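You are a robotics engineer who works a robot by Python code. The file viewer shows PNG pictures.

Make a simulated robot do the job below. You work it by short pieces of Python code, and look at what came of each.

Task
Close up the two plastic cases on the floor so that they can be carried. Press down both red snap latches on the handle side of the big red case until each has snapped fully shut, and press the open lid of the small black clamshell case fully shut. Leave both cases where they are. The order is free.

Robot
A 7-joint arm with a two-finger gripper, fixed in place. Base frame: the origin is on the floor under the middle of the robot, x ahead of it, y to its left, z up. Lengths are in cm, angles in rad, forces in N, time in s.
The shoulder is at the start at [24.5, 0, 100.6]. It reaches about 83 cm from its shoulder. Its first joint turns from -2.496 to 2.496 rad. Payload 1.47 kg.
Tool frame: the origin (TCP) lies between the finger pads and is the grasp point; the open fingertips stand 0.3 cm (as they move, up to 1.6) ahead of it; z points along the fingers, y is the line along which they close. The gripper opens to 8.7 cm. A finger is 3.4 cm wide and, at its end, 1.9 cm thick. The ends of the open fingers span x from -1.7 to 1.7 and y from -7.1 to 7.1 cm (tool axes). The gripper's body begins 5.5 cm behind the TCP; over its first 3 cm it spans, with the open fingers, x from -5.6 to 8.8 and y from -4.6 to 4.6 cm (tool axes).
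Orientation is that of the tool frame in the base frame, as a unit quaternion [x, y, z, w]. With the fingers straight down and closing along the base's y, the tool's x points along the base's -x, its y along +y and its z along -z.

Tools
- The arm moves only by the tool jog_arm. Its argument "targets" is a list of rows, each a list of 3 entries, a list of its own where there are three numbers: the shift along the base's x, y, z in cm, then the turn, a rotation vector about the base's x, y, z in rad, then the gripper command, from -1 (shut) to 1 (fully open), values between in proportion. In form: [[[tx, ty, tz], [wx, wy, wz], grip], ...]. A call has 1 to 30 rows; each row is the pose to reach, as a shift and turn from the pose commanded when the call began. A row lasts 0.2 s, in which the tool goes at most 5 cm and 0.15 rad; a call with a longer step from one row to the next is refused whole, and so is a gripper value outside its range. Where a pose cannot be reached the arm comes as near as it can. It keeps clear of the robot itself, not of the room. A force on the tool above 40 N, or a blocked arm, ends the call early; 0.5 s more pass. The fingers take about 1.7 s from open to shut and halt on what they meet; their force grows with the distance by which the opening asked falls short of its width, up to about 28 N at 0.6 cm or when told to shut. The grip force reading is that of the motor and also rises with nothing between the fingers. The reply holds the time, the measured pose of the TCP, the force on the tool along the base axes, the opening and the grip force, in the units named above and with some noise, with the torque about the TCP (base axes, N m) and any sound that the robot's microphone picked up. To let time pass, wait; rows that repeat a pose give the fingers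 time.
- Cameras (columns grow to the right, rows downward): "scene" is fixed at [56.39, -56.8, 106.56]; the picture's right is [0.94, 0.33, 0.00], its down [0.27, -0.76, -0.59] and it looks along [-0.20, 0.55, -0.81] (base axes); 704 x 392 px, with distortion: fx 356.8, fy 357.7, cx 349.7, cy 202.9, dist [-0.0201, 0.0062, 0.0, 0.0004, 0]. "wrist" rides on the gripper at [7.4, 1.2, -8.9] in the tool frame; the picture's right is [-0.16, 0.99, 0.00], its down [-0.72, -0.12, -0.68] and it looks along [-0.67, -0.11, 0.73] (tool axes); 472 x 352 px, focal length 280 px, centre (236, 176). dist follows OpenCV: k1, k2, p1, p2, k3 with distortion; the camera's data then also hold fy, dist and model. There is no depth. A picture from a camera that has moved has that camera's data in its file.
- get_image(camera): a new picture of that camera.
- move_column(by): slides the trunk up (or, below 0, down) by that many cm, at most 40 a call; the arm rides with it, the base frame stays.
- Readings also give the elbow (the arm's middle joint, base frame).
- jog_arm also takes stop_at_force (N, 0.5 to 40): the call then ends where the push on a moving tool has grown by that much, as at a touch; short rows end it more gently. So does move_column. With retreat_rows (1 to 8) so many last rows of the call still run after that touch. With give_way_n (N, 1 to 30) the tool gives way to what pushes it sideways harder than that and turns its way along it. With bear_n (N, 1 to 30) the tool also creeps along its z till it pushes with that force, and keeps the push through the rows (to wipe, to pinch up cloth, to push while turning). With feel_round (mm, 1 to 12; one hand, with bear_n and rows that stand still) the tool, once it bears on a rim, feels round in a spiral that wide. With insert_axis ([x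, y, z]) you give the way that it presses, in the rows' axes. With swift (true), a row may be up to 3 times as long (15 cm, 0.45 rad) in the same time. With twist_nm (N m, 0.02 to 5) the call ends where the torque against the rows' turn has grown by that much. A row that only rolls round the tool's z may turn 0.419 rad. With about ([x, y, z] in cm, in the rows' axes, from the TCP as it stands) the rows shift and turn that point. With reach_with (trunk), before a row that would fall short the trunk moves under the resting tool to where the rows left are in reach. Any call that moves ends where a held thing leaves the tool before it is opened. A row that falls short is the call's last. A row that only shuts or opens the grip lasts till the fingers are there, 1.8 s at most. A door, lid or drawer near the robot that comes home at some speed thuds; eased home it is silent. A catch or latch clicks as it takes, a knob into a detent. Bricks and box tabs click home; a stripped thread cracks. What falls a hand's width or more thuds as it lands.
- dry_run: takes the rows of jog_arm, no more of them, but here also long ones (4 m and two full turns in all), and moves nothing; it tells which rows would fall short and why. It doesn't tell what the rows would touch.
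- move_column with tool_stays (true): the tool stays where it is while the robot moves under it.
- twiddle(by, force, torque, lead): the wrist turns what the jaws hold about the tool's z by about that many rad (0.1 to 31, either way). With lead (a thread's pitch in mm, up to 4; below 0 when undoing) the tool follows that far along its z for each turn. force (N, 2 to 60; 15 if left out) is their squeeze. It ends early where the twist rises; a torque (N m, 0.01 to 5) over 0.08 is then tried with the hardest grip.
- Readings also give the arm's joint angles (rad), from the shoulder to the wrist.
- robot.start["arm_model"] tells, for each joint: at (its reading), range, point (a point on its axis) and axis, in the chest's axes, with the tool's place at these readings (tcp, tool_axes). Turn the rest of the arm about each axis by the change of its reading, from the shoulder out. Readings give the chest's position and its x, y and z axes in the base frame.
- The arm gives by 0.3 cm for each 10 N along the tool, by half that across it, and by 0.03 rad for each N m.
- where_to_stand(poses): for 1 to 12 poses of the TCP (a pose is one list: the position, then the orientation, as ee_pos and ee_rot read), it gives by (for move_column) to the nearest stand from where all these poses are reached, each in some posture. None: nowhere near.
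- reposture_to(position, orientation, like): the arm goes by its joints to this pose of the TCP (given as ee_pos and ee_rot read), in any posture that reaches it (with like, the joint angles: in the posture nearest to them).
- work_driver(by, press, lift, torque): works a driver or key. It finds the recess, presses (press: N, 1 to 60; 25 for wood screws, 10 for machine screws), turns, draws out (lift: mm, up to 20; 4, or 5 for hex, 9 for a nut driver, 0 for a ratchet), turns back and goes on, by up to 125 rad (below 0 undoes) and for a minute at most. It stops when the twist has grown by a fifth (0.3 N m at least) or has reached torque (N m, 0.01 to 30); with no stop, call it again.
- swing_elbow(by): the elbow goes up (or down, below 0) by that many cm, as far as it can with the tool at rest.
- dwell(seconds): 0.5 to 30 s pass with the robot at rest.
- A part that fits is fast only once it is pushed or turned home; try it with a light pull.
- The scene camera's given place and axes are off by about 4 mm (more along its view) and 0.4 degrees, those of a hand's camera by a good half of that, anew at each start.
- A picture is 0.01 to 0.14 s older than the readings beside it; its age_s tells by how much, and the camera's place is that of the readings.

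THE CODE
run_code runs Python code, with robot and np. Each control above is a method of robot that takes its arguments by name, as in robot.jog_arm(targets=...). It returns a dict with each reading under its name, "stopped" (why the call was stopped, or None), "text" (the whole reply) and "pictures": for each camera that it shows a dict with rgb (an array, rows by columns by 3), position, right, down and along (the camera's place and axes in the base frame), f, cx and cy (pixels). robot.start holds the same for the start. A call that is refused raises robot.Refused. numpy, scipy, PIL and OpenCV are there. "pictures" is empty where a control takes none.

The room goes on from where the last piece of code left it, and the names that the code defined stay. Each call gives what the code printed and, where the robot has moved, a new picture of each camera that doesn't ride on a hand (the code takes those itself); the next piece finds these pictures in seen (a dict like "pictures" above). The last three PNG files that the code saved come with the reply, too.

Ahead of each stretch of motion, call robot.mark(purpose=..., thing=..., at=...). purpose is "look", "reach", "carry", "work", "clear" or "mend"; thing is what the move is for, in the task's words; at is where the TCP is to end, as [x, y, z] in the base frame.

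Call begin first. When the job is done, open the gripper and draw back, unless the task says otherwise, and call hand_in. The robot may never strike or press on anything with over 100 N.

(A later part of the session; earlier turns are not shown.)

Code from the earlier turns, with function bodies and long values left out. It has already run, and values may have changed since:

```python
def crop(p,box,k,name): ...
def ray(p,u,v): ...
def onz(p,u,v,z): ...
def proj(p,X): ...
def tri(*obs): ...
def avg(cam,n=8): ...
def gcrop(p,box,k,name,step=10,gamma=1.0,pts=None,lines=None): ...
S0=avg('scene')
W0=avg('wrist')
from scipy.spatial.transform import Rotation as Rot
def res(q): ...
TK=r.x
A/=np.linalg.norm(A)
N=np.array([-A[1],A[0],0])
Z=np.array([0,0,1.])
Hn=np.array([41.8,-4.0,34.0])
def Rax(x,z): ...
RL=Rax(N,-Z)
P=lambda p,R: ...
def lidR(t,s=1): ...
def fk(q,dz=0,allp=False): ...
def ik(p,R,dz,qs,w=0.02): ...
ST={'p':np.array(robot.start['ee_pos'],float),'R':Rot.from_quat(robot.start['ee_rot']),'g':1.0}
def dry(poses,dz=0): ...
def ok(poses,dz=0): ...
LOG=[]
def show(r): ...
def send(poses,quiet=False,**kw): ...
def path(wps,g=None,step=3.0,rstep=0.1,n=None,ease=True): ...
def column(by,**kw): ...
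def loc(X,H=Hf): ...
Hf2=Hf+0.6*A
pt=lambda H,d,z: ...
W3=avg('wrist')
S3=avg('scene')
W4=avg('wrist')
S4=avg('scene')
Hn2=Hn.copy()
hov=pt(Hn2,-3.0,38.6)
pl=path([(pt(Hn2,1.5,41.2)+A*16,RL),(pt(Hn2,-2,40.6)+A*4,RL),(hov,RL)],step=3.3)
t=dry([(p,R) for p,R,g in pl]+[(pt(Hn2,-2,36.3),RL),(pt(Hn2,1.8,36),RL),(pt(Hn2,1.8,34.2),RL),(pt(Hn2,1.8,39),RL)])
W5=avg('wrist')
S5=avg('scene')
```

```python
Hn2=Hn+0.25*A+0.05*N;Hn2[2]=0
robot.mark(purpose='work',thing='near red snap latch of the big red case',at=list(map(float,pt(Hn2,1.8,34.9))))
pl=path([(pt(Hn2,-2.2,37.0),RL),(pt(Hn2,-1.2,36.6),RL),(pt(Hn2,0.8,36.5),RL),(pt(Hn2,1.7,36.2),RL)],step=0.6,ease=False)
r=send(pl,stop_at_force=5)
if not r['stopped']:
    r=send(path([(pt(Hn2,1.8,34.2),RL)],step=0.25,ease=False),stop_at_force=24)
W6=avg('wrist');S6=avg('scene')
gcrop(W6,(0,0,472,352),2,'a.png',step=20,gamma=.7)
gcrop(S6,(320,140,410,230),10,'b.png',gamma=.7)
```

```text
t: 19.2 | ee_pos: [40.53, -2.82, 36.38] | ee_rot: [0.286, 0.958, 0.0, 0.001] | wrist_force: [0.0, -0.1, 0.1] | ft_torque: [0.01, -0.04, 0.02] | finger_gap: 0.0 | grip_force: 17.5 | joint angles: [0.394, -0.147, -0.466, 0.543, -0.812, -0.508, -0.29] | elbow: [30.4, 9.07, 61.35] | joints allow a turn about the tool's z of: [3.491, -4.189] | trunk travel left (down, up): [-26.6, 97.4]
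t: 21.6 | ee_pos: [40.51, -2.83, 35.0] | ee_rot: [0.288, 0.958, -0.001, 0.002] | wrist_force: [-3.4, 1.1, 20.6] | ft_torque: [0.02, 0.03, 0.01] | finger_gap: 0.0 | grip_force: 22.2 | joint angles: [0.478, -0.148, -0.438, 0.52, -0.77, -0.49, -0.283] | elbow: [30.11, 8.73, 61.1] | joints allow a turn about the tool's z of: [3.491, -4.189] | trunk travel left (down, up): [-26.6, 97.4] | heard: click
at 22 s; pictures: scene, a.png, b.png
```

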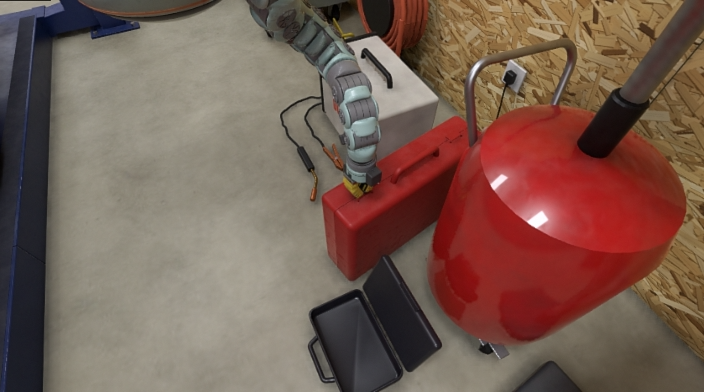

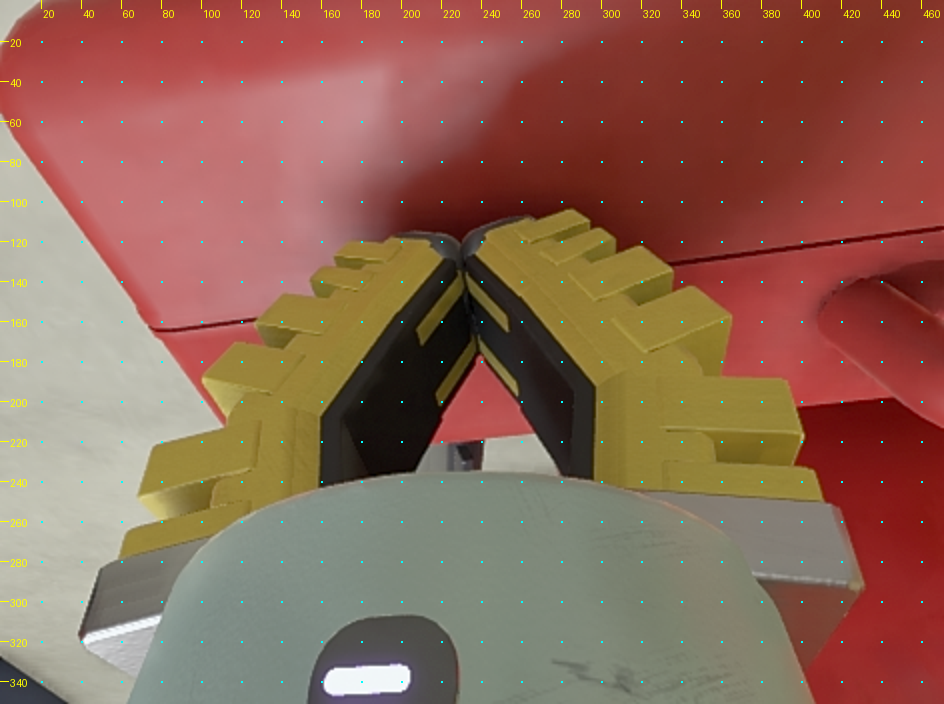

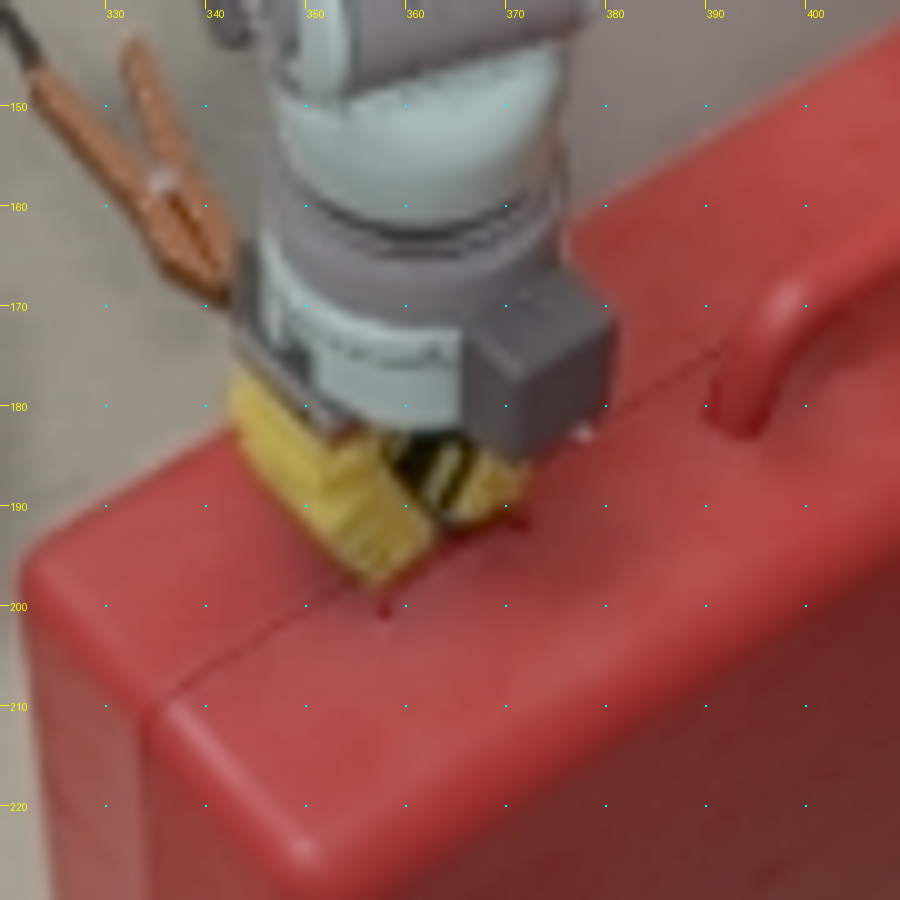

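```python
def dirof(p,a,b):
    n=np.cross(ray(p,*a)[1],ray(p,*b)[1]);d=np.cross(n,Z);d/=np.linalg.norm(d);return d*np.sign(d[0])
E={'S lid back-top sil':(S0,(389,257),(440,340.5)),'S lid front highlight':(S0,(383,257),(435,345)),'S lid bottom':(S0,(363,289),(405,368)),
'S base back outer':(S0,(362,293),(401,366)),'S base front outer':(S0,(309,316.5),(339.5,390)),
'W lid back sil':(W0,(79.5,53),(48,147)),'W lid front-top':(W0,(60,46),(32.5,143)),'W base back':(W0,(54.5,44),(41,92)),'W5 base front':(W5,(83,91),(113,175)),'W5 lid back':(W5,(237,182),(233,233))}
for k,(p,a,b) in E.items(): print(k,dirof(p,a,b).round(3))
Hh=np.mean([dirof(*E[k]) for k in list(E)[:5]],0);Hh/=np.linalg.norm(Hh);B=np.array([-Hh[1],Hh[0],0]);print(Hh,B)
O=np.array([54.8,-25.1,0])
bl=lambda X:np.round([(np.array(X)-O)@Hh,(np.array(X)-O)@B,X[2]],2)
for k,(p,a,b) in E.items():
    m=(np.array(a)+b)/2
    print(k,[tuple(bl(onz(p,*m,z))[1:]) for z in ((3,4,5,6) if 'base' in k or 'bottom' in k else (20,21,22))])
print('handle c1',bl(tri((S0,309.5,345),(W5,74,97))[0]),'c2',bl(tri((S0,323,379),(W5,92,145))[0]))
print('foot',bl(tri((S0,317,338),(W5,84,93))[0]),bl(tri((S0,334,379),(W5,103,147.5))[0]))
for X in ([56.46,-17.9,21.99],[62.11,-23.57,22.15],[68.42,-29.86,20.48],[62.99,-35.61,4.78],[*TK[:2],0],[41.06,-13.24,33.75],[31.77,-7.6,33.75],[24.5,0,70]): print(bl(X))
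print([bl(onz(S0,*uv,4.5)) for uv in [(312,308.5),(353,289.5),(372,391),(398,380)]])
```

```text
S lid back-top sil [ 0.712 -0.702 -0.   ]
S lid front highlight [ 0.707 -0.707 -0.   ]
S lid bottom [ 0.711 -0.703 -0.   ]
S base back outer [ 0.715 -0.699 -0.   ]
S base front outer [ 0.707 -0.707 -0.   ]
W lid back sil [ 0.707 -0.708 -0.   ]
W lid front-top [ 0.707 -0.707 -0.   ]
W base back [ 0.701 -0.713 -0.   ]
W5 base front [ 0.713 -0.701 -0.   ]
W5 lid back [ 0.702 -0.712 -0.   ]
[ 0.71051888 -0.70367814  0.        ] [0.70367814 0.71051888 0.        ]
S lid back-top sil [(np.float64(7.56), np.float64(20.0)), (np.float64(7.23), np.float64(21.0)), (np.float64(6.89), np.float64(22.0))]
S lid front highlight [(np.float64(6.02), np.float64(20.0)), (np.float64(5.7), np.float64(21.0)), (np.float64(5.38), np.float64(22.0))]
S lid bottom [(np.float64(0.73), np.float64(3.0)), (np.float64(0.52), np.float64(4.0)), (np.float64(0.31), np.float64(5.0)), (np.float64(0.09), np.float64(6.0))]
S base back outer [(np.float64(-0.05), np.float64(3.0)), (np.float64(-0.25), np.float64(4.0)), (np.float64(-0.46), np.float64(5.0)), (np.float64(-0.66), np.float64(6.0))]
S base front outer [(np.float64(-17.34), np.float64(3.0)), (np.float64(-17.38), np.float64(4.0)), (np.float64(-17.42), np.float64(5.0)), (np.float64(-17.46), np.float64(6.0))]
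W lid back sil [(np.float64(7.52), np.float64(20.0)), (np.float64(7.76), np.float64(21.0)), (np.float64(7.99), np.float64(22.0))]
W lid front-top [(np.float64(4.69), np.float64(20.0)), (np.float64(4.99), np.float64(21.0)), (np.float64(5.28), np.float64(22.0))]
W base back [(np.float64(-1.46), np.float64(3.0)), (np.float64(-1.15), np.float64(4.0)), (np.float64(-0.83), np.float64(5.0)), (np.float64(-0.52), np.float64(6.0))]
W5 base front [(np.float64(-18.65), np.float64(3.0)), (np.float64(-18.1), np.float64(4.0)), (np.float64(-17.54), np.float64(5.0)), (np.float64(-16.98), np.float64(6.0))]
W5 lid back [(np.float64(7.34), np.float64(20.0)), (np.float64(7.3), np.float64(21.0)), (np.float64(7.25), np.float64(22.0))]
handle c1 [ -4.73 -20.21   3.59] c2 [  4.97 -20.15   4.01]
foot [ -5.62 -17.82   4.01] [  5.91 -17.93   3.75]
[-3.89  6.28 21.99]
[ 4.12  6.23 22.15]
[13.03  6.2  20.48]
[13.21 -1.7   4.78]
[ 3.56 33.2   0.  ]
[-18.11  -1.24  33.75]
[-28.68  -3.77  33.75]
[-39.19  -3.49  70.  ]
[array([-13.63, -15.69,   4.5 ]), array([-13.65,  -2.37,   4.5 ]), array([ 13.05, -10.03,   4.5 ]), array([13.73, -2.73,  4.5 ])]
at 22 s; pictures: none, as the robot has not moved
```

```python
Hh=np.array([.709,-.705,0]);Hh/=np.linalg.norm(Hh);B=np.array([-Hh[1],Hh[0],0])
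bp=lambda h,b,z:O+Hh*h+B*b+Z*z
RB=Rax(-Hh,-Z);G5=0.15
def lidpt(th,rho,t): 
    a=np.radians(th);return np.array([-0.1-rho*np.cos(a)+t*np.sin(a),5.3+rho*np.sin(a)+t*np.cos(a)])
print([lidpt(107,*x).round(1) for x in ((17.4,0),(17.4,2.3),(15.2,2.3))])
arc=[(bp(-2,lidpt(th,15.2,2.3)[0]-2.5,lidpt(th,15.2,2.3)[1]+1.3),RB) for th in range(105,-6,-10)]
top=bp(-2,5.8,46.8);up=pt(Hn2,1.2,40.2)
print(dry([(up,RL),(top,RB)]+[(p+Z*26.5,R) for p,R in arc]))
robot.mark(purpose='clear',thing='near red snap latch of the big red case',at=list(map(float,up)))
send(path([(up,RL)],step=2.5,n=3))
W7=avg('wrist')
pl=path([(top,RB)],g=G5,step=3.3)
t=dry([(p,R) for p,R,g in pl]);print(t)
if t.startswith('every'):
    robot.mark(purpose='reach',thing='open lid of the small black clamshell case',at=list(map(float,bp(-2,5.8,20.3))))
    r=send(pl);print('elbow',bl(r['elbow']))
W8=avg('wrist');S8=avg('scene')
def lidlines(th):
    Ls=[]
    for t in (0,2.3):
        Ls.append([bp(h,*lidpt(th,rho,t)) for h,rho in ((-13.6,.4),(-13.6,17.4),(13.6,17.4),(13.6,.4),(-13.6,.4))])
    Ls.append([bp(h,b,5.2) for h,b in ((-13.6,-.5),(-13.6,-17.45),(13.6,-17.45),(13.6,-.5),(-13.6,-.5))])
    return Ls
gcrop(W7,(0,0,472,200),3,'a.png',step=20,gamma=.7)
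gcrop(W8,(0,0,472,352),3,'b.png',step=20,gamma=.6,lines=lidlines(107))
gcrop(S8,(290,160,480,392),5,'c.png',step=20,gamma=.7,lines=lidlines(107))
```

```text
[array([ 5. , 21.9]), array([ 7.2, 21.3]), array([ 6.5, 19.2])]
every row is in reach
t: 22.6 | ee_pos: [40.95, -3.12, 40.14] | ee_rot: [0.286, 0.958, 0.0, 0.001] | wrist_force: [-0.1, 0.6, 0.0] | ft_torque: [-0.03, 0.04, -0.03] | finger_gap: 0.0 | grip_force: 17.6 | joint angles: [0.168, -0.122, -0.515, 0.606, -0.934, -0.565, -0.295] | elbow: [30.48, 9.32, 63.18] | joints allow a turn about the tool's z of: [3.316, -4.189] | trunk travel left (down, up): [-26.6, 97.4]
every row is in reach
t: 24.9 | ee_pos: [57.51, -19.57, 46.95] | ee_rot: [0.382, 0.924, 0.001, 0.0] | wrist_force: [0.6, 0.5, 0.1] | ft_torque: [-0.01, -0.03, 0.04] | finger_gap: 5.14 | grip_force: 4.2 | joint angles: [1.066, 0.157, -0.485, 0.316, -0.871, -0.618, -0.019] | elbow: [46.27, -8.06, 67.8] | joints allow a turn about the tool's z of: [2.967, -2.967] | trunk travel left (down, up): [-26.6, 97.4]
elbow [-18.06   6.07  67.8 ]
at 25 s; pictures: scene, a.png, b.png, c.png
```

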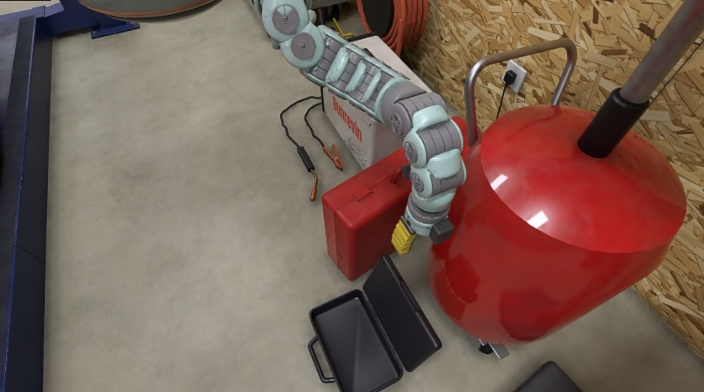

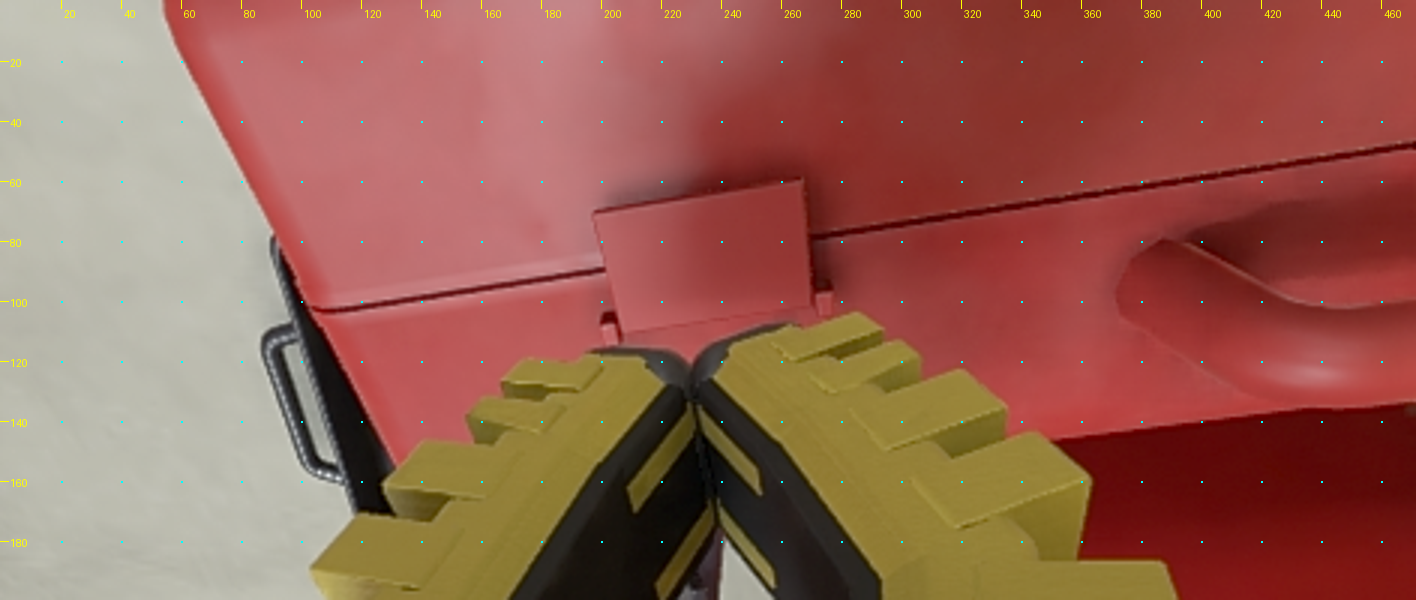

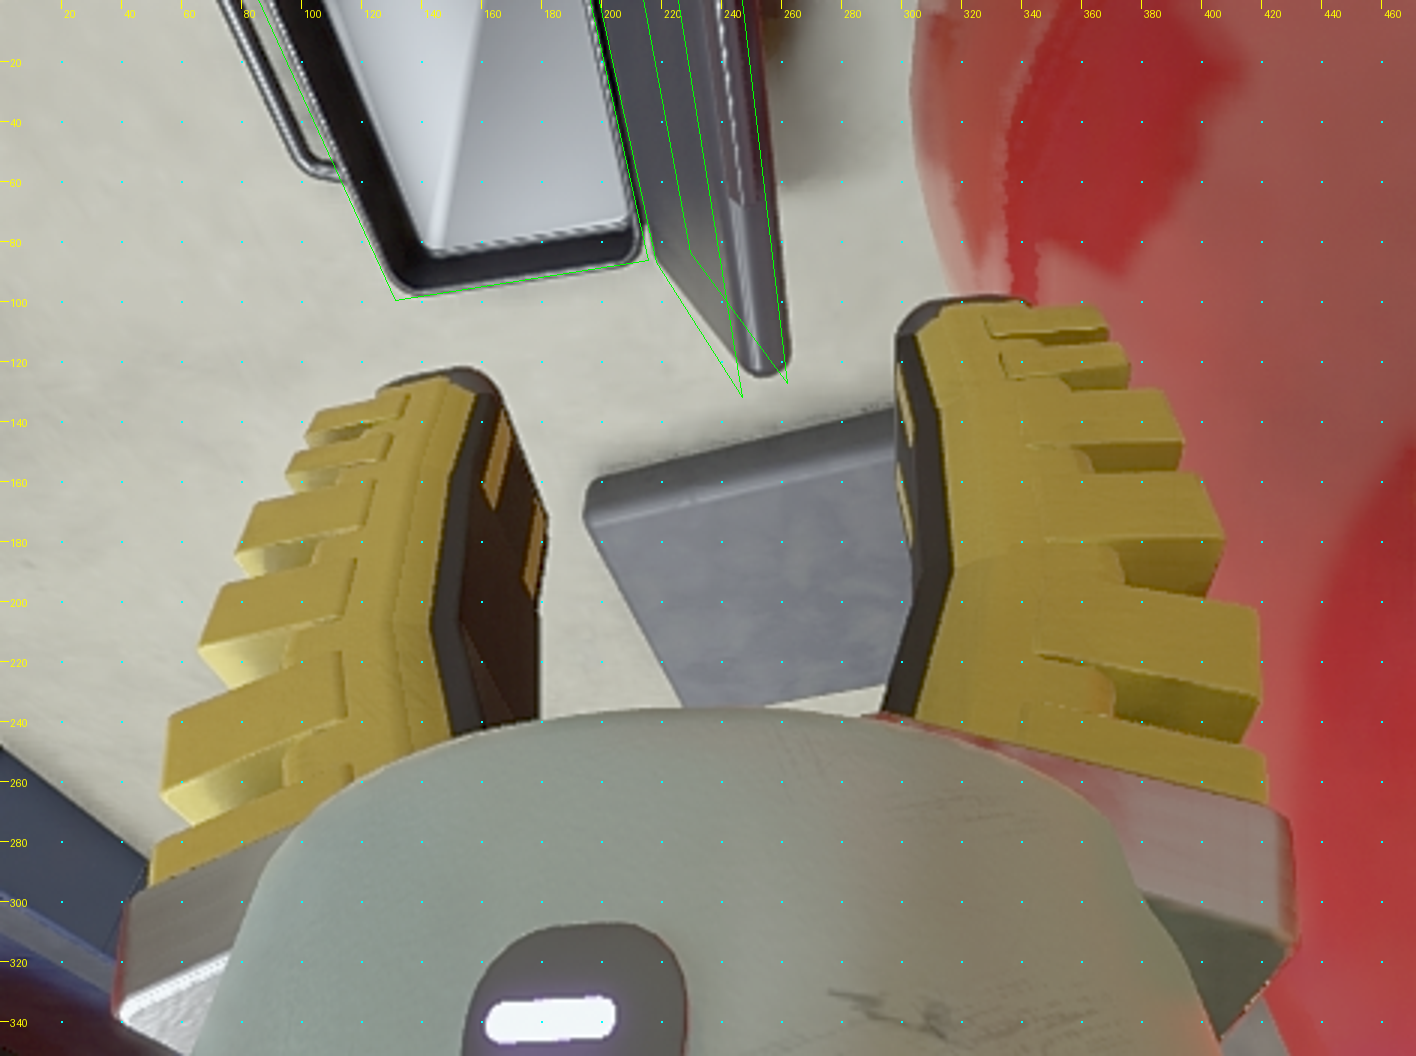

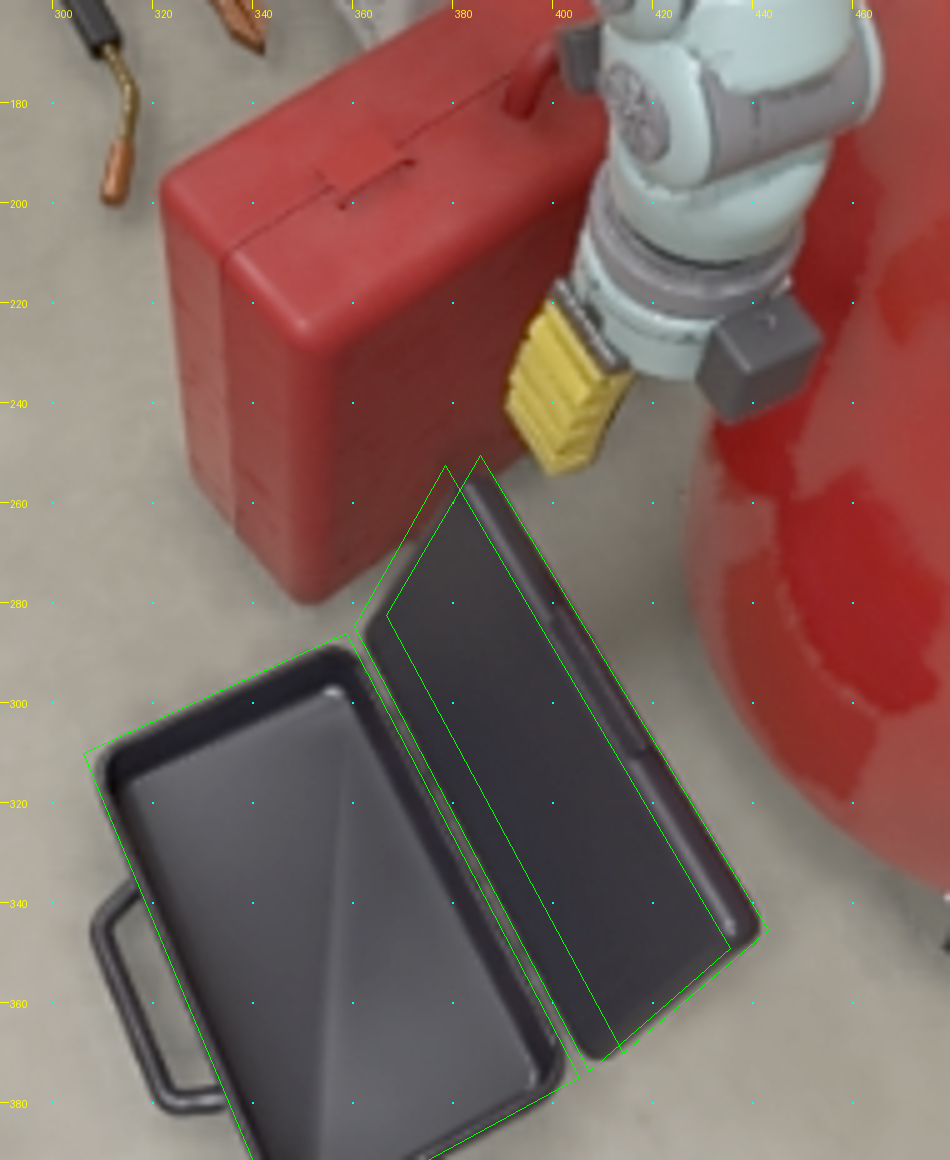

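```python
r=column(-26.5);print('elbow',bl(r['elbow']),'tcp',bl(r['ee_pos']))
W9=avg('wrist');S9=avg('scene')
gcrop(W9,(0,0,472,352),2,'b.png',step=20,gamma=.6,lines=[[bp(h,*lidpt(107,17.4,t)) for h in (-8,13.6)] for t in (0,2.3)])
gcrop(S9,(250,130,480,392),4,'c.png',step=20,gamma=.7,lines=lidlines(107))
```

```text
t: 28.7 | ee_pos: [57.44, -19.6, 20.47] | ee_rot: [0.382, 0.924, 0.001, 0.001] | wrist_force: [0.7, -0.5, 0.6] | ft_torque: [0.04, 0.01, -0.03] | finger_gap: 5.14 | grip_force: 4.6 | joint angles: [1.094, 0.152, -0.503, 0.311, -0.899, -0.611, -0.019] | elbow: [45.85, -7.63, 41.5] | trunk travel left (down, up): [-0.1, 123.9]
elbow [-18.66   6.08  41.5 ] tcp [-2.01  5.76 20.47]
at 29 s; pictures: scene, b.png, c.png
```

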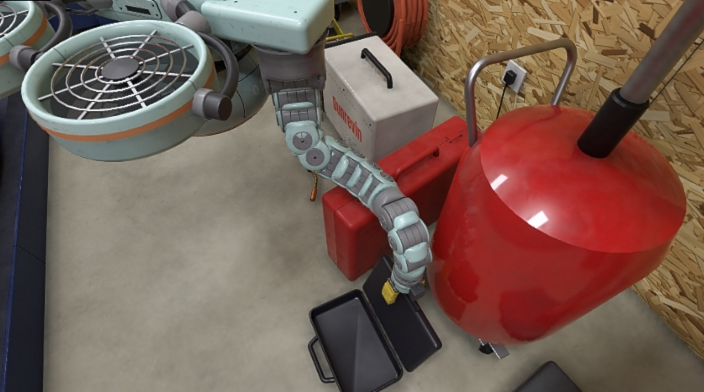

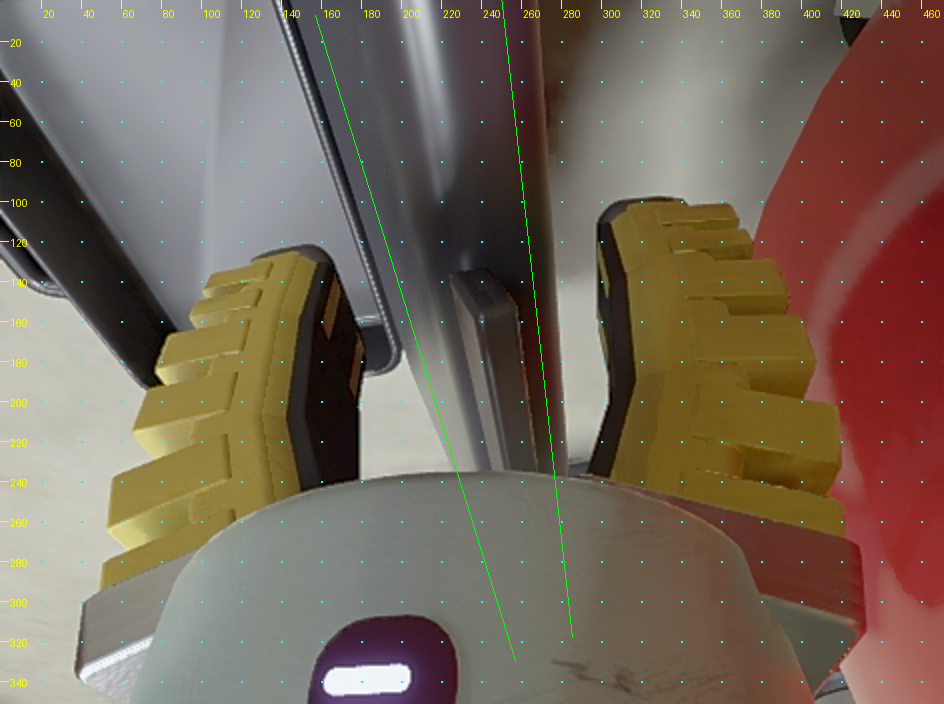

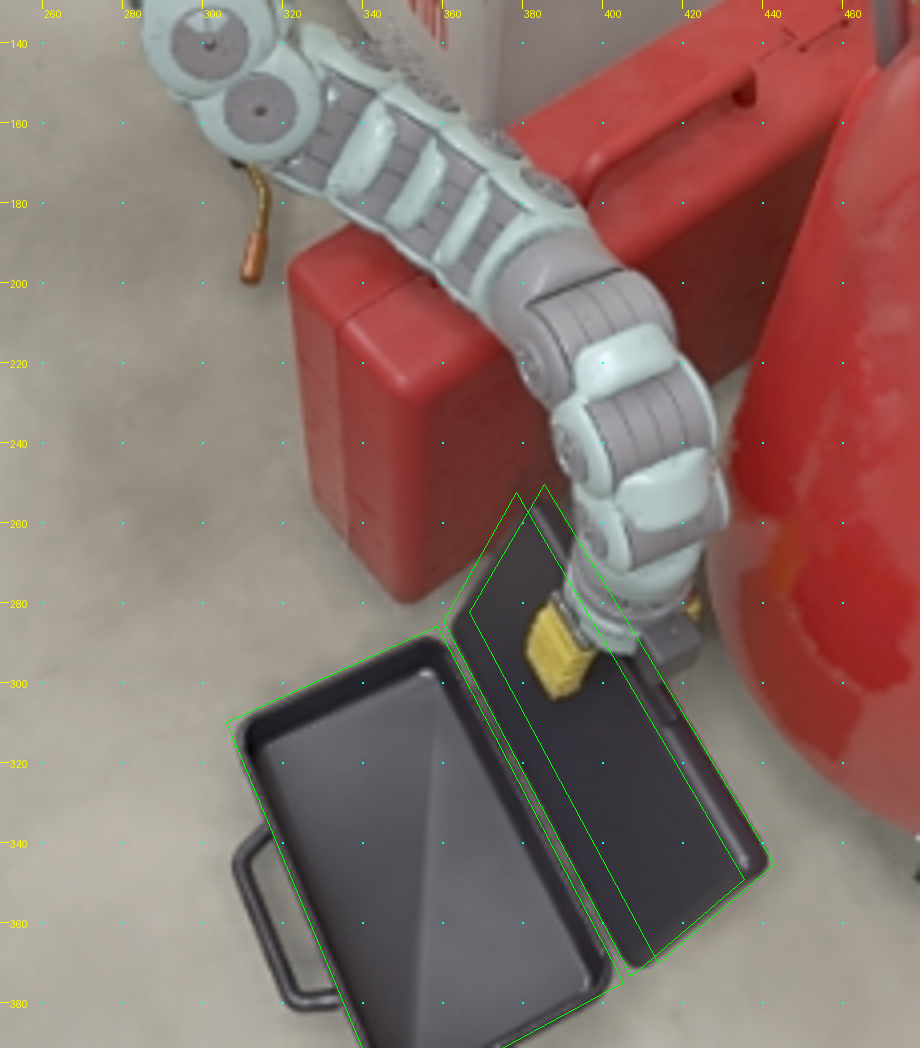

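```python
def arcp(th,rho=15.2,h=-2):
    c=lidpt(th,rho,2.5);return bp(h,c[0]-2.55,c[1]+1.1)
robot.mark(purpose='work',thing='open lid of the small black clamshell case',at=list(map(float,arcp(0))))
pl=path([(arcp(th),RB) for th in (102,95,88,80,72,65)],step=1.0,ease=False)
t=dry([(p,R) for p,R,g in pl]);print(t)
r=send(pl,stop_at_force=4);print('elbow',bl(r['elbow']),'tcp',bl(r['ee_pos']))
W10=avg('wrist');S10=avg('scene')
gcrop(W10,(0,0,472,352),2,'b.png',step=20,gamma=.6,lines=[[bp(h,*lidpt(65,17.4,t)) for h in (-8,13.6)] for t in (0,2.3)])
gcrop(S10,(250,130,480,392),4,'c.png',step=20,gamma=.7,lines=lidlines(65))
```

```text
every row is in reach
STOPPED stopped in row 3: the force on the tool changed by as much as was asked; the commanded pose now lies on the row's line, as far along as the tool got
t: 30.1 | ee_pos: [56.61, -20.47, 20.58] | ee_rot: [0.382, 0.924, 0.001, 0.002] | wrist_force: [-0.3, 1.0, 0.6] | ft_torque: [-0.02, -0.01, -0.03] | finger_gap: 5.14 | grip_force: 4.3 | joint angles: [1.094, 0.148, -0.492, 0.325, -0.895, -0.618, -0.072] | elbow: [45.98, -8.14, 41.43] | joints allow a turn about the tool's z of: [2.967, -2.967] | trunk travel left (down, up): [-0.4, 123.6] | stopped in row 3: the force on the tool changed by as much as was asked; the commanded pose now lies on the row's line, as far along as the tool got
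elbow [-18.21   5.81  41.43] tcp [-1.98  4.56 20.58]
at 30 s; pictures: scene, b.png, c.png
```

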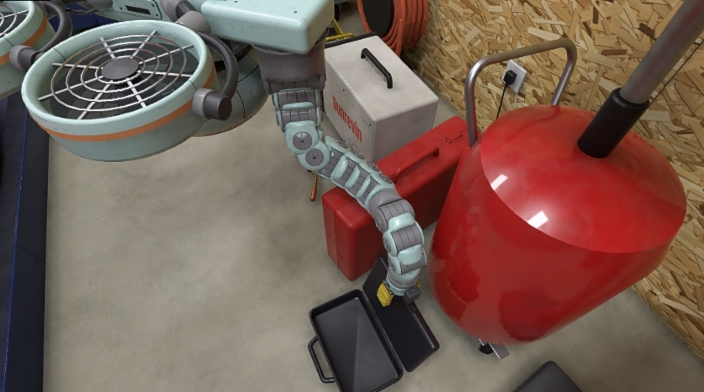

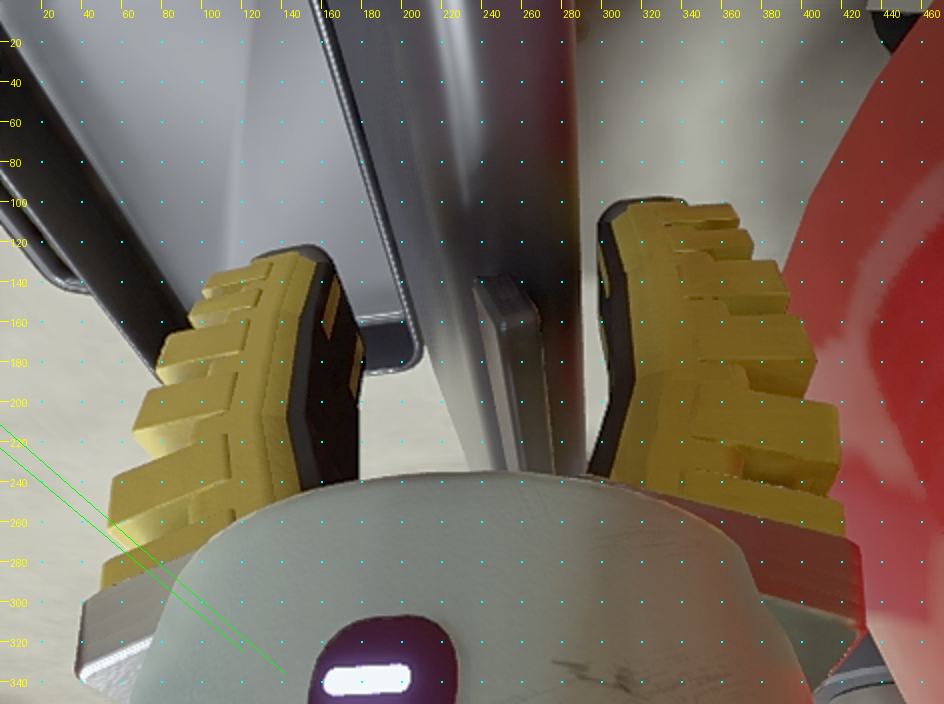

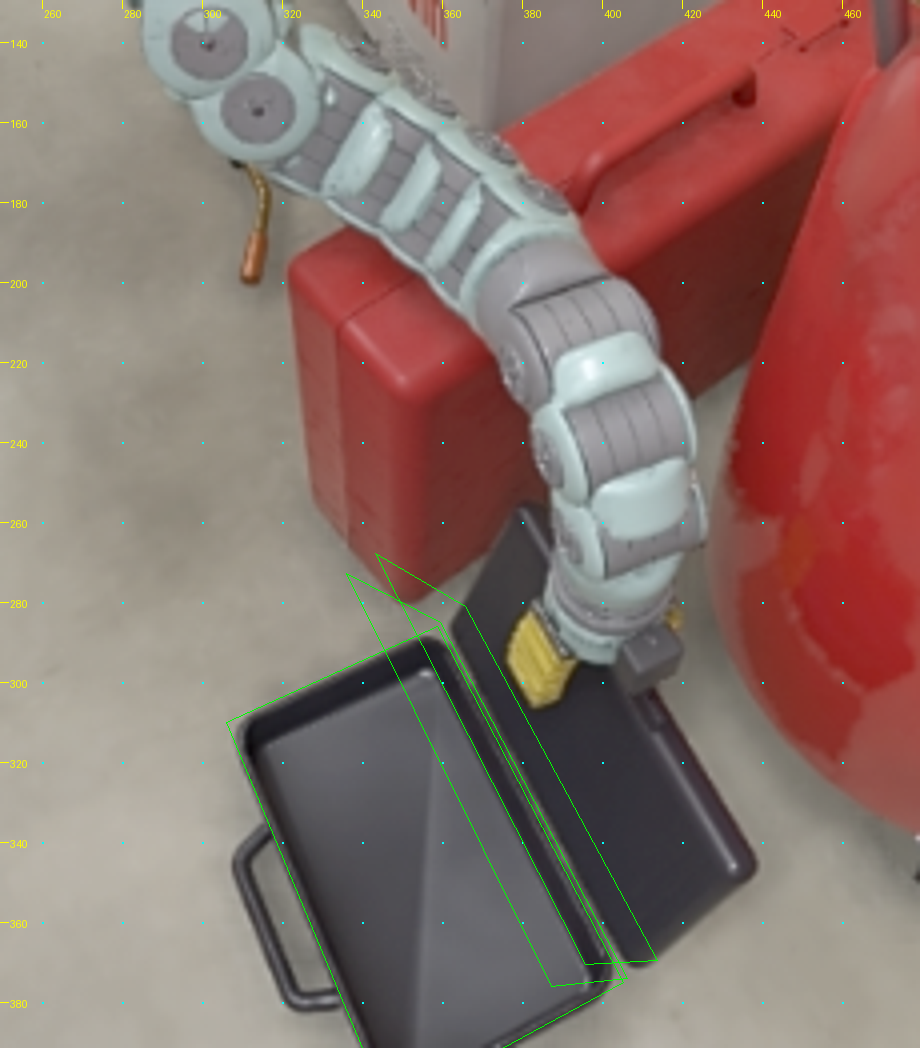

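```python
ST['R']=RB
pl=path([(arcp(th),RB) for th in (102,95,88,80,72,65)],step=1.0,ease=False)
r=send(pl,stop_at_force=12);print('elbow',bl(r['elbow']),'tcp',bl(r['ee_pos']),bl(ST['p']))
W10=avg('wrist');S10=avg('scene')
gcrop(W10,(0,0,472,352),2,'b.png',step=20,gamma=.6,lines=[[bp(h,*lidpt(65,17.4,t)) for h in (-8,13.6)] for t in (0,2.3)])
gcrop(S10,(250,130,480,392),4,'c.png',step=20,gamma=.7,lines=lidlines(65))
```

```text
t: 35.3 | ee_pos: [48.29, -28.56, 21.34] | ee_rot: [0.382, 0.924, 0.001, 0.001] | wrist_force: [-0.7, 0.0, 0.0] | ft_torque: [-0.01, 0.02, 0.01] | finger_gap: 5.14 | grip_force: 4.1 | joint angles: [1.358, 0.141, -0.494, 0.349, -0.927, -0.634, -0.419] | elbow: [42.74, -13.42, 41.38] | joints allow a turn about the tool's z of: [3.316, -2.618] | trunk travel left (down, up): [-0.4, 123.6]
elbow [-16.79  -0.22  41.38] tcp [-2.18 -7.04 21.34] [-2.   -6.81 21.23]
at 35 s; pictures: scene, b.png, c.png
```

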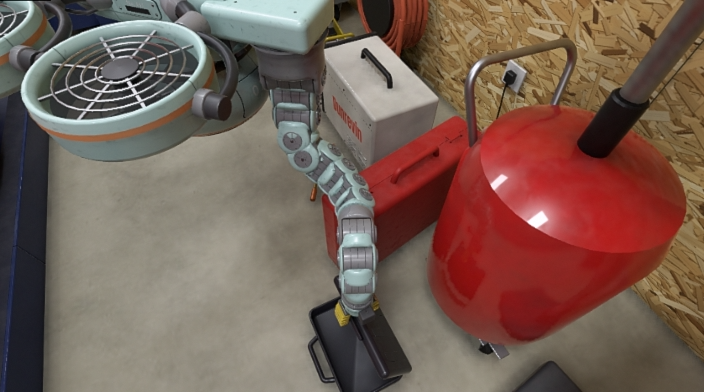

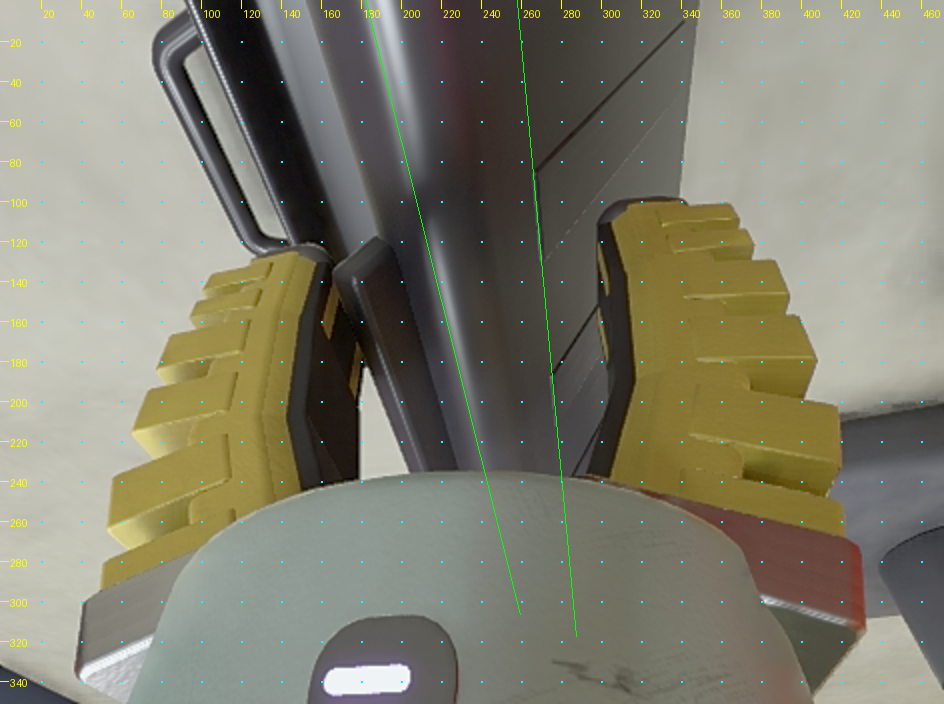

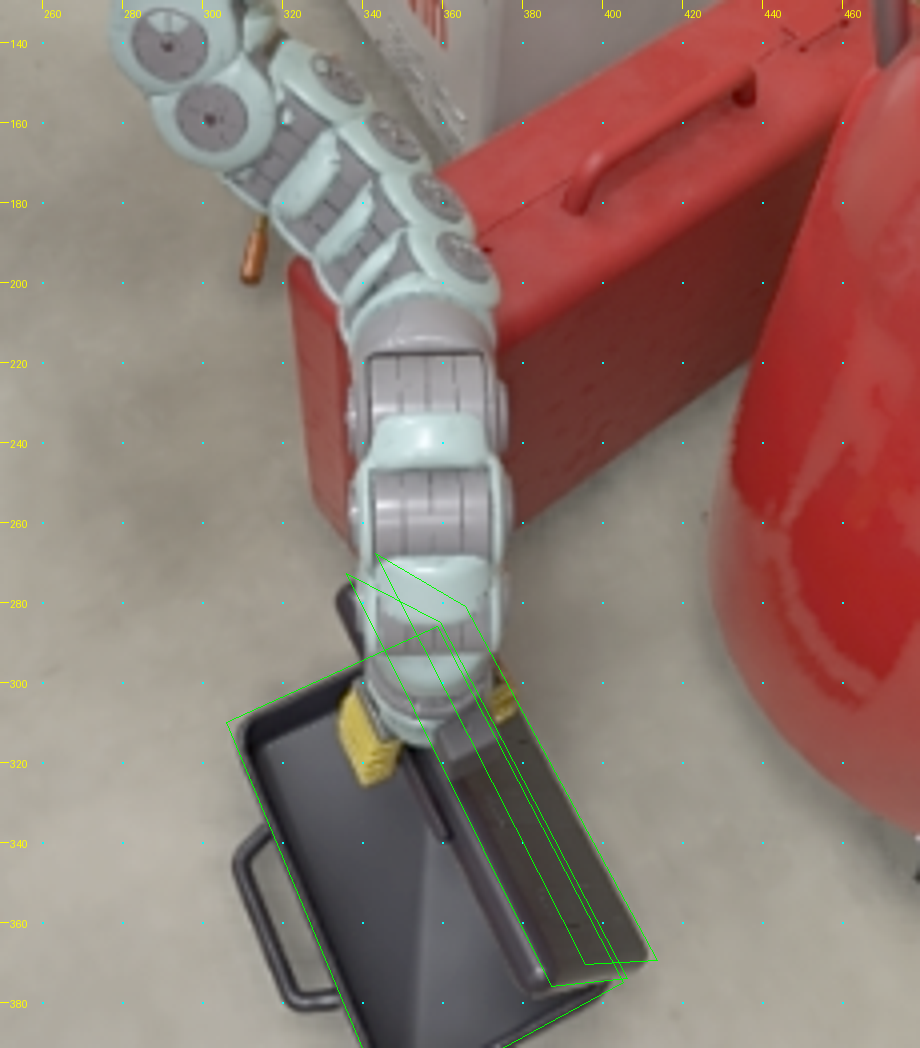

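```python
gcrop(W10,(120,90,240,200),9,'a.png',gamma=.5)
def onh(p,u,v,h):
    o,d=ray(p,u,v);return o+d*(h-(o-O)@Hh)/(d@Hh)
r=LOG[-1];tcp=np.array(r['ee_pos'])
print('tab W10',[bl(onh(W10,*uv,-4.0)) for uv in ((165.5,134),(176,141),(188,117),(196,124))])
print('tab W9',[bl(onh(W9,*uv,-4.0)) for uv in ((225,136),(243,133),(236,160),(257,152))])
print('front finger',[bl(onh(W10,*uv,-3.85)) for uv in ((150,121),(160,123),(164,132),(157,165),(152,200))])
print('back finger',[bl(onh(W10,*uv,-3.85)) for uv in ((320,98),(303,102),(298,111),(302,150))])
def tool(phi,psi):
    return Rot.from_rotvec(Hh*np.radians(phi))*Rot.from_rotvec(-B*np.radians(psi))*RB
print(tool(20,0).apply([0,0,1])@B,tool(0,20).apply([0,0,1])@Hh)
for phi,psi in ((0,0),(10,0),(15,0),(20,0),(15,10),(20,10),(20,15),(25,15),(30,15),(30,20)):
    ps=[]
    for th in (55,45,35,25,15,8,3):
        f=min(1,(60-th)/40);R=tool(phi*f,psi*f)
        tab=bp(-2,*lidpt(th,18.0,1.2));ps.append((tab-R.apply([0,-2.57,-0.2]),R))
    print(phi,psi,dry(ps))
```

```text
tab W10 [array([-4.  , -9.13, 21.87]), array([-4.  , -8.64, 22.41]), array([-4.  , -8.41, 20.89]), array([-4.  , -8.03, 21.48])]
tab W9 [array([-4.  ,  5.85, 21.75]), array([-4.  ,  6.45, 21.72]), array([-4.  ,  6.21, 23.08]), array([-4.  ,  6.86, 22.82])]
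front finger [array([ -3.85, -10.09,  20.5 ]), array([-3.85, -9.61, 20.77]), array([-3.85, -9.31, 21.48]), array([-3.85, -9.17, 23.41]), array([-3.85, -8.99, 24.97])]
back finger [array([-3.85, -3.36, 20.66]), array([-3.85, -4.01, 20.77]), array([-3.85, -4.29, 21.35]), array([-3.85, -4.54, 23.6 ])]
0.34202014332566877 0.34202014332566877
0 0 every row is in reach
10 0 every row is in reach
15 0 would fall short: row 7 (row 7: the arm can't take that pose from this posture; short by 1.2 cm and 0.0 rad; no clear posture reaches the last pose from here; it does with the tool turned by [-0.192, 0.192, 0.0] rad about the base axes; with reach_with the robot looks for a place from which the rows are in reach)
20 0 would fall short: row 6, 7 (row 6: the arm can't take that pose from this posture; short by 0.8 cm and 0.0 rad; no clear posture reaches the last pose from here; it does with the tool turned by [-0.192, 0.192, 0.0] rad about the base axes; with reach_with the robot looks for a place from which the rows are in reach)
15 10 every row is in reach
20 10 every row is in reach
20 15 every row is in reach
25 15 every row is in reach
30 15 would fall short: row 7 (row 7: the arm can't take that pose from this posture; short by 0.6 cm and 0.0 rad; no clear posture reaches the last pose from here; it does with the tool turned by [-0.157, 0.209, -0.052] rad about the base axes; with reach_with the robot looks for a place from which the rows are in reach)
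30 20 every row is in reach
at 35 s; pictures: scene, a.png
```

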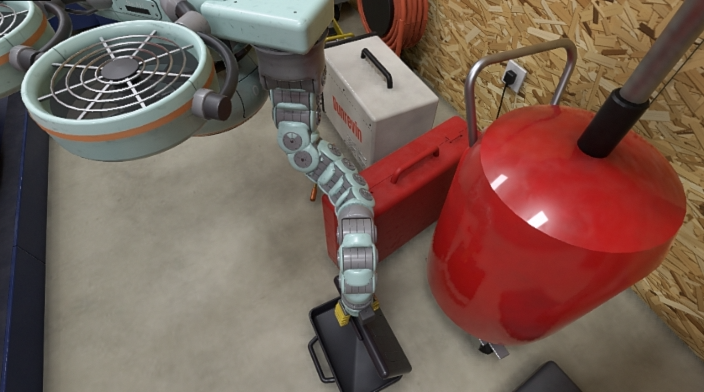

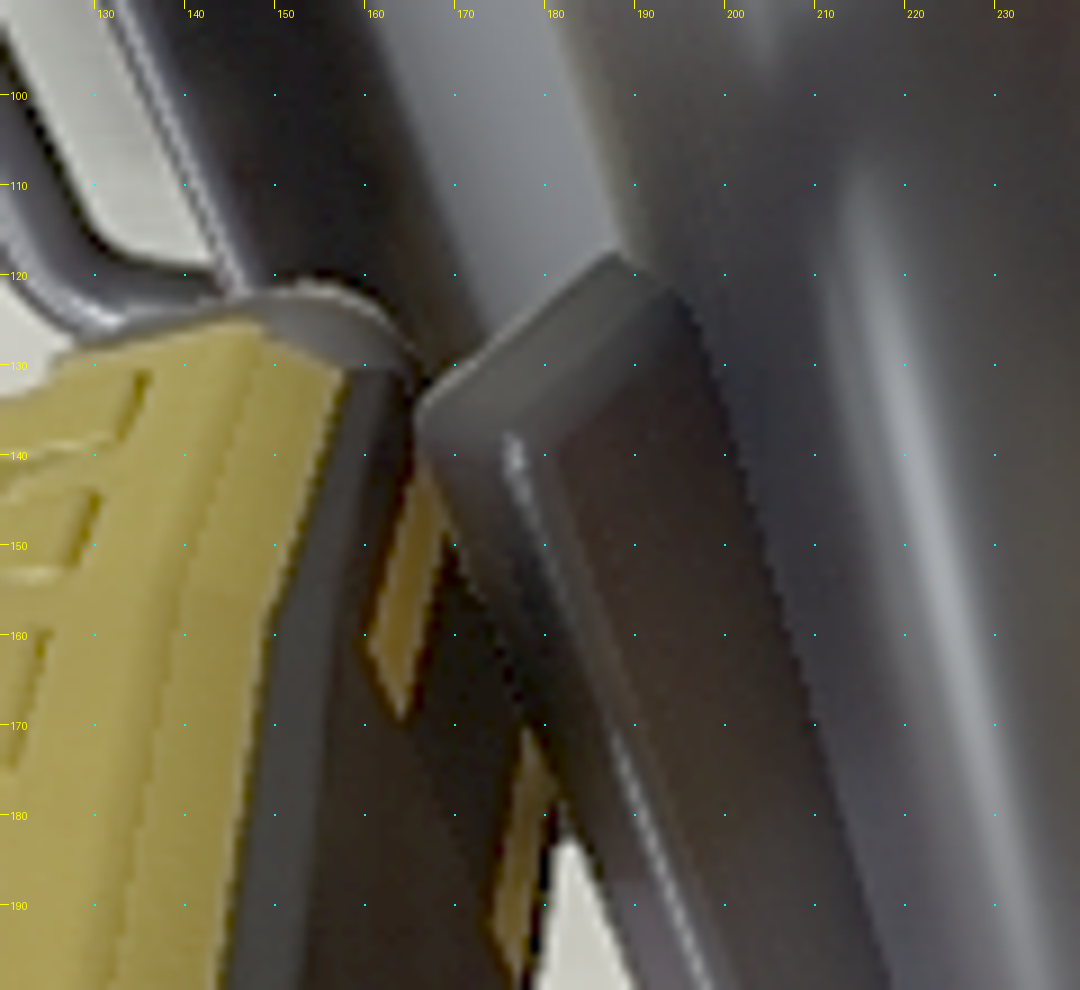

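```python
def tabp(al): a=np.radians(al);return bp(-2,-0.11-18.87*np.cos(a),5.3+18.87*np.sin(a))
c0=RB.inv().apply(tabp(61.4)-ST['p']);print(c0)
c1=np.array([0,-2.2,-0.55])
wp=[]
for al in (55,48,41,34,27,20,13.5):
    f=(61.4-al)/(61.4-13.5);R=tool(28*f,14*f)
    wp.append((tabp(al)-R.apply(c0+(c1-c0)*f),R))
pl=path(wp,step=1.0,rstep=0.04)
t=dry([(p,R) for p,R,g in pl]);print(t,len(pl))
if t.startswith('every'):
    r=send(pl);print('elbow',bl(r['elbow']),'tcp',bl(r['ee_pos']),bl(ST['p']))
W11=avg('wrist');S11=avg('scene')
gcrop(W11,(0,0,472,352),2,'b.png',step=20,gamma=.6,pts=[tabp(13.5)-2*Hh])
gcrop(S11,(250,200,450,392),5,'c.png',step=20,gamma=.7,lines=lidlines(11))
```

```text
[-4.31996727e-15 -2.33488725e+00 -6.35114729e-01]
every row is in reach 16
t: 38.9 | ee_pos: [41.72, -35.49, 10.37] | ee_rot: [0.394, 0.879, 0.178, 0.201] | wrist_force: [-0.8, -0.4, -1.7] | ft_torque: [0.02, 0.04, -0.01] | finger_gap: 5.17 | grip_force: 4.8 | joint angles: [1.728, 0.298, -0.164, 0.028, 0.363, -0.389, -0.782] | elbow: [27.26, -26.21, 38.15] | joints allow a turn about the tool's z of: [4.014, -2.094] | trunk travel left (down, up): [-0.4, 123.6]
elbow [-18.75 -20.21  38.15] tcp [ -1.95 -16.59  10.37] [ -1.87 -16.27  10.27]
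at 39 s; pictures: scene, b.png, c.png
```

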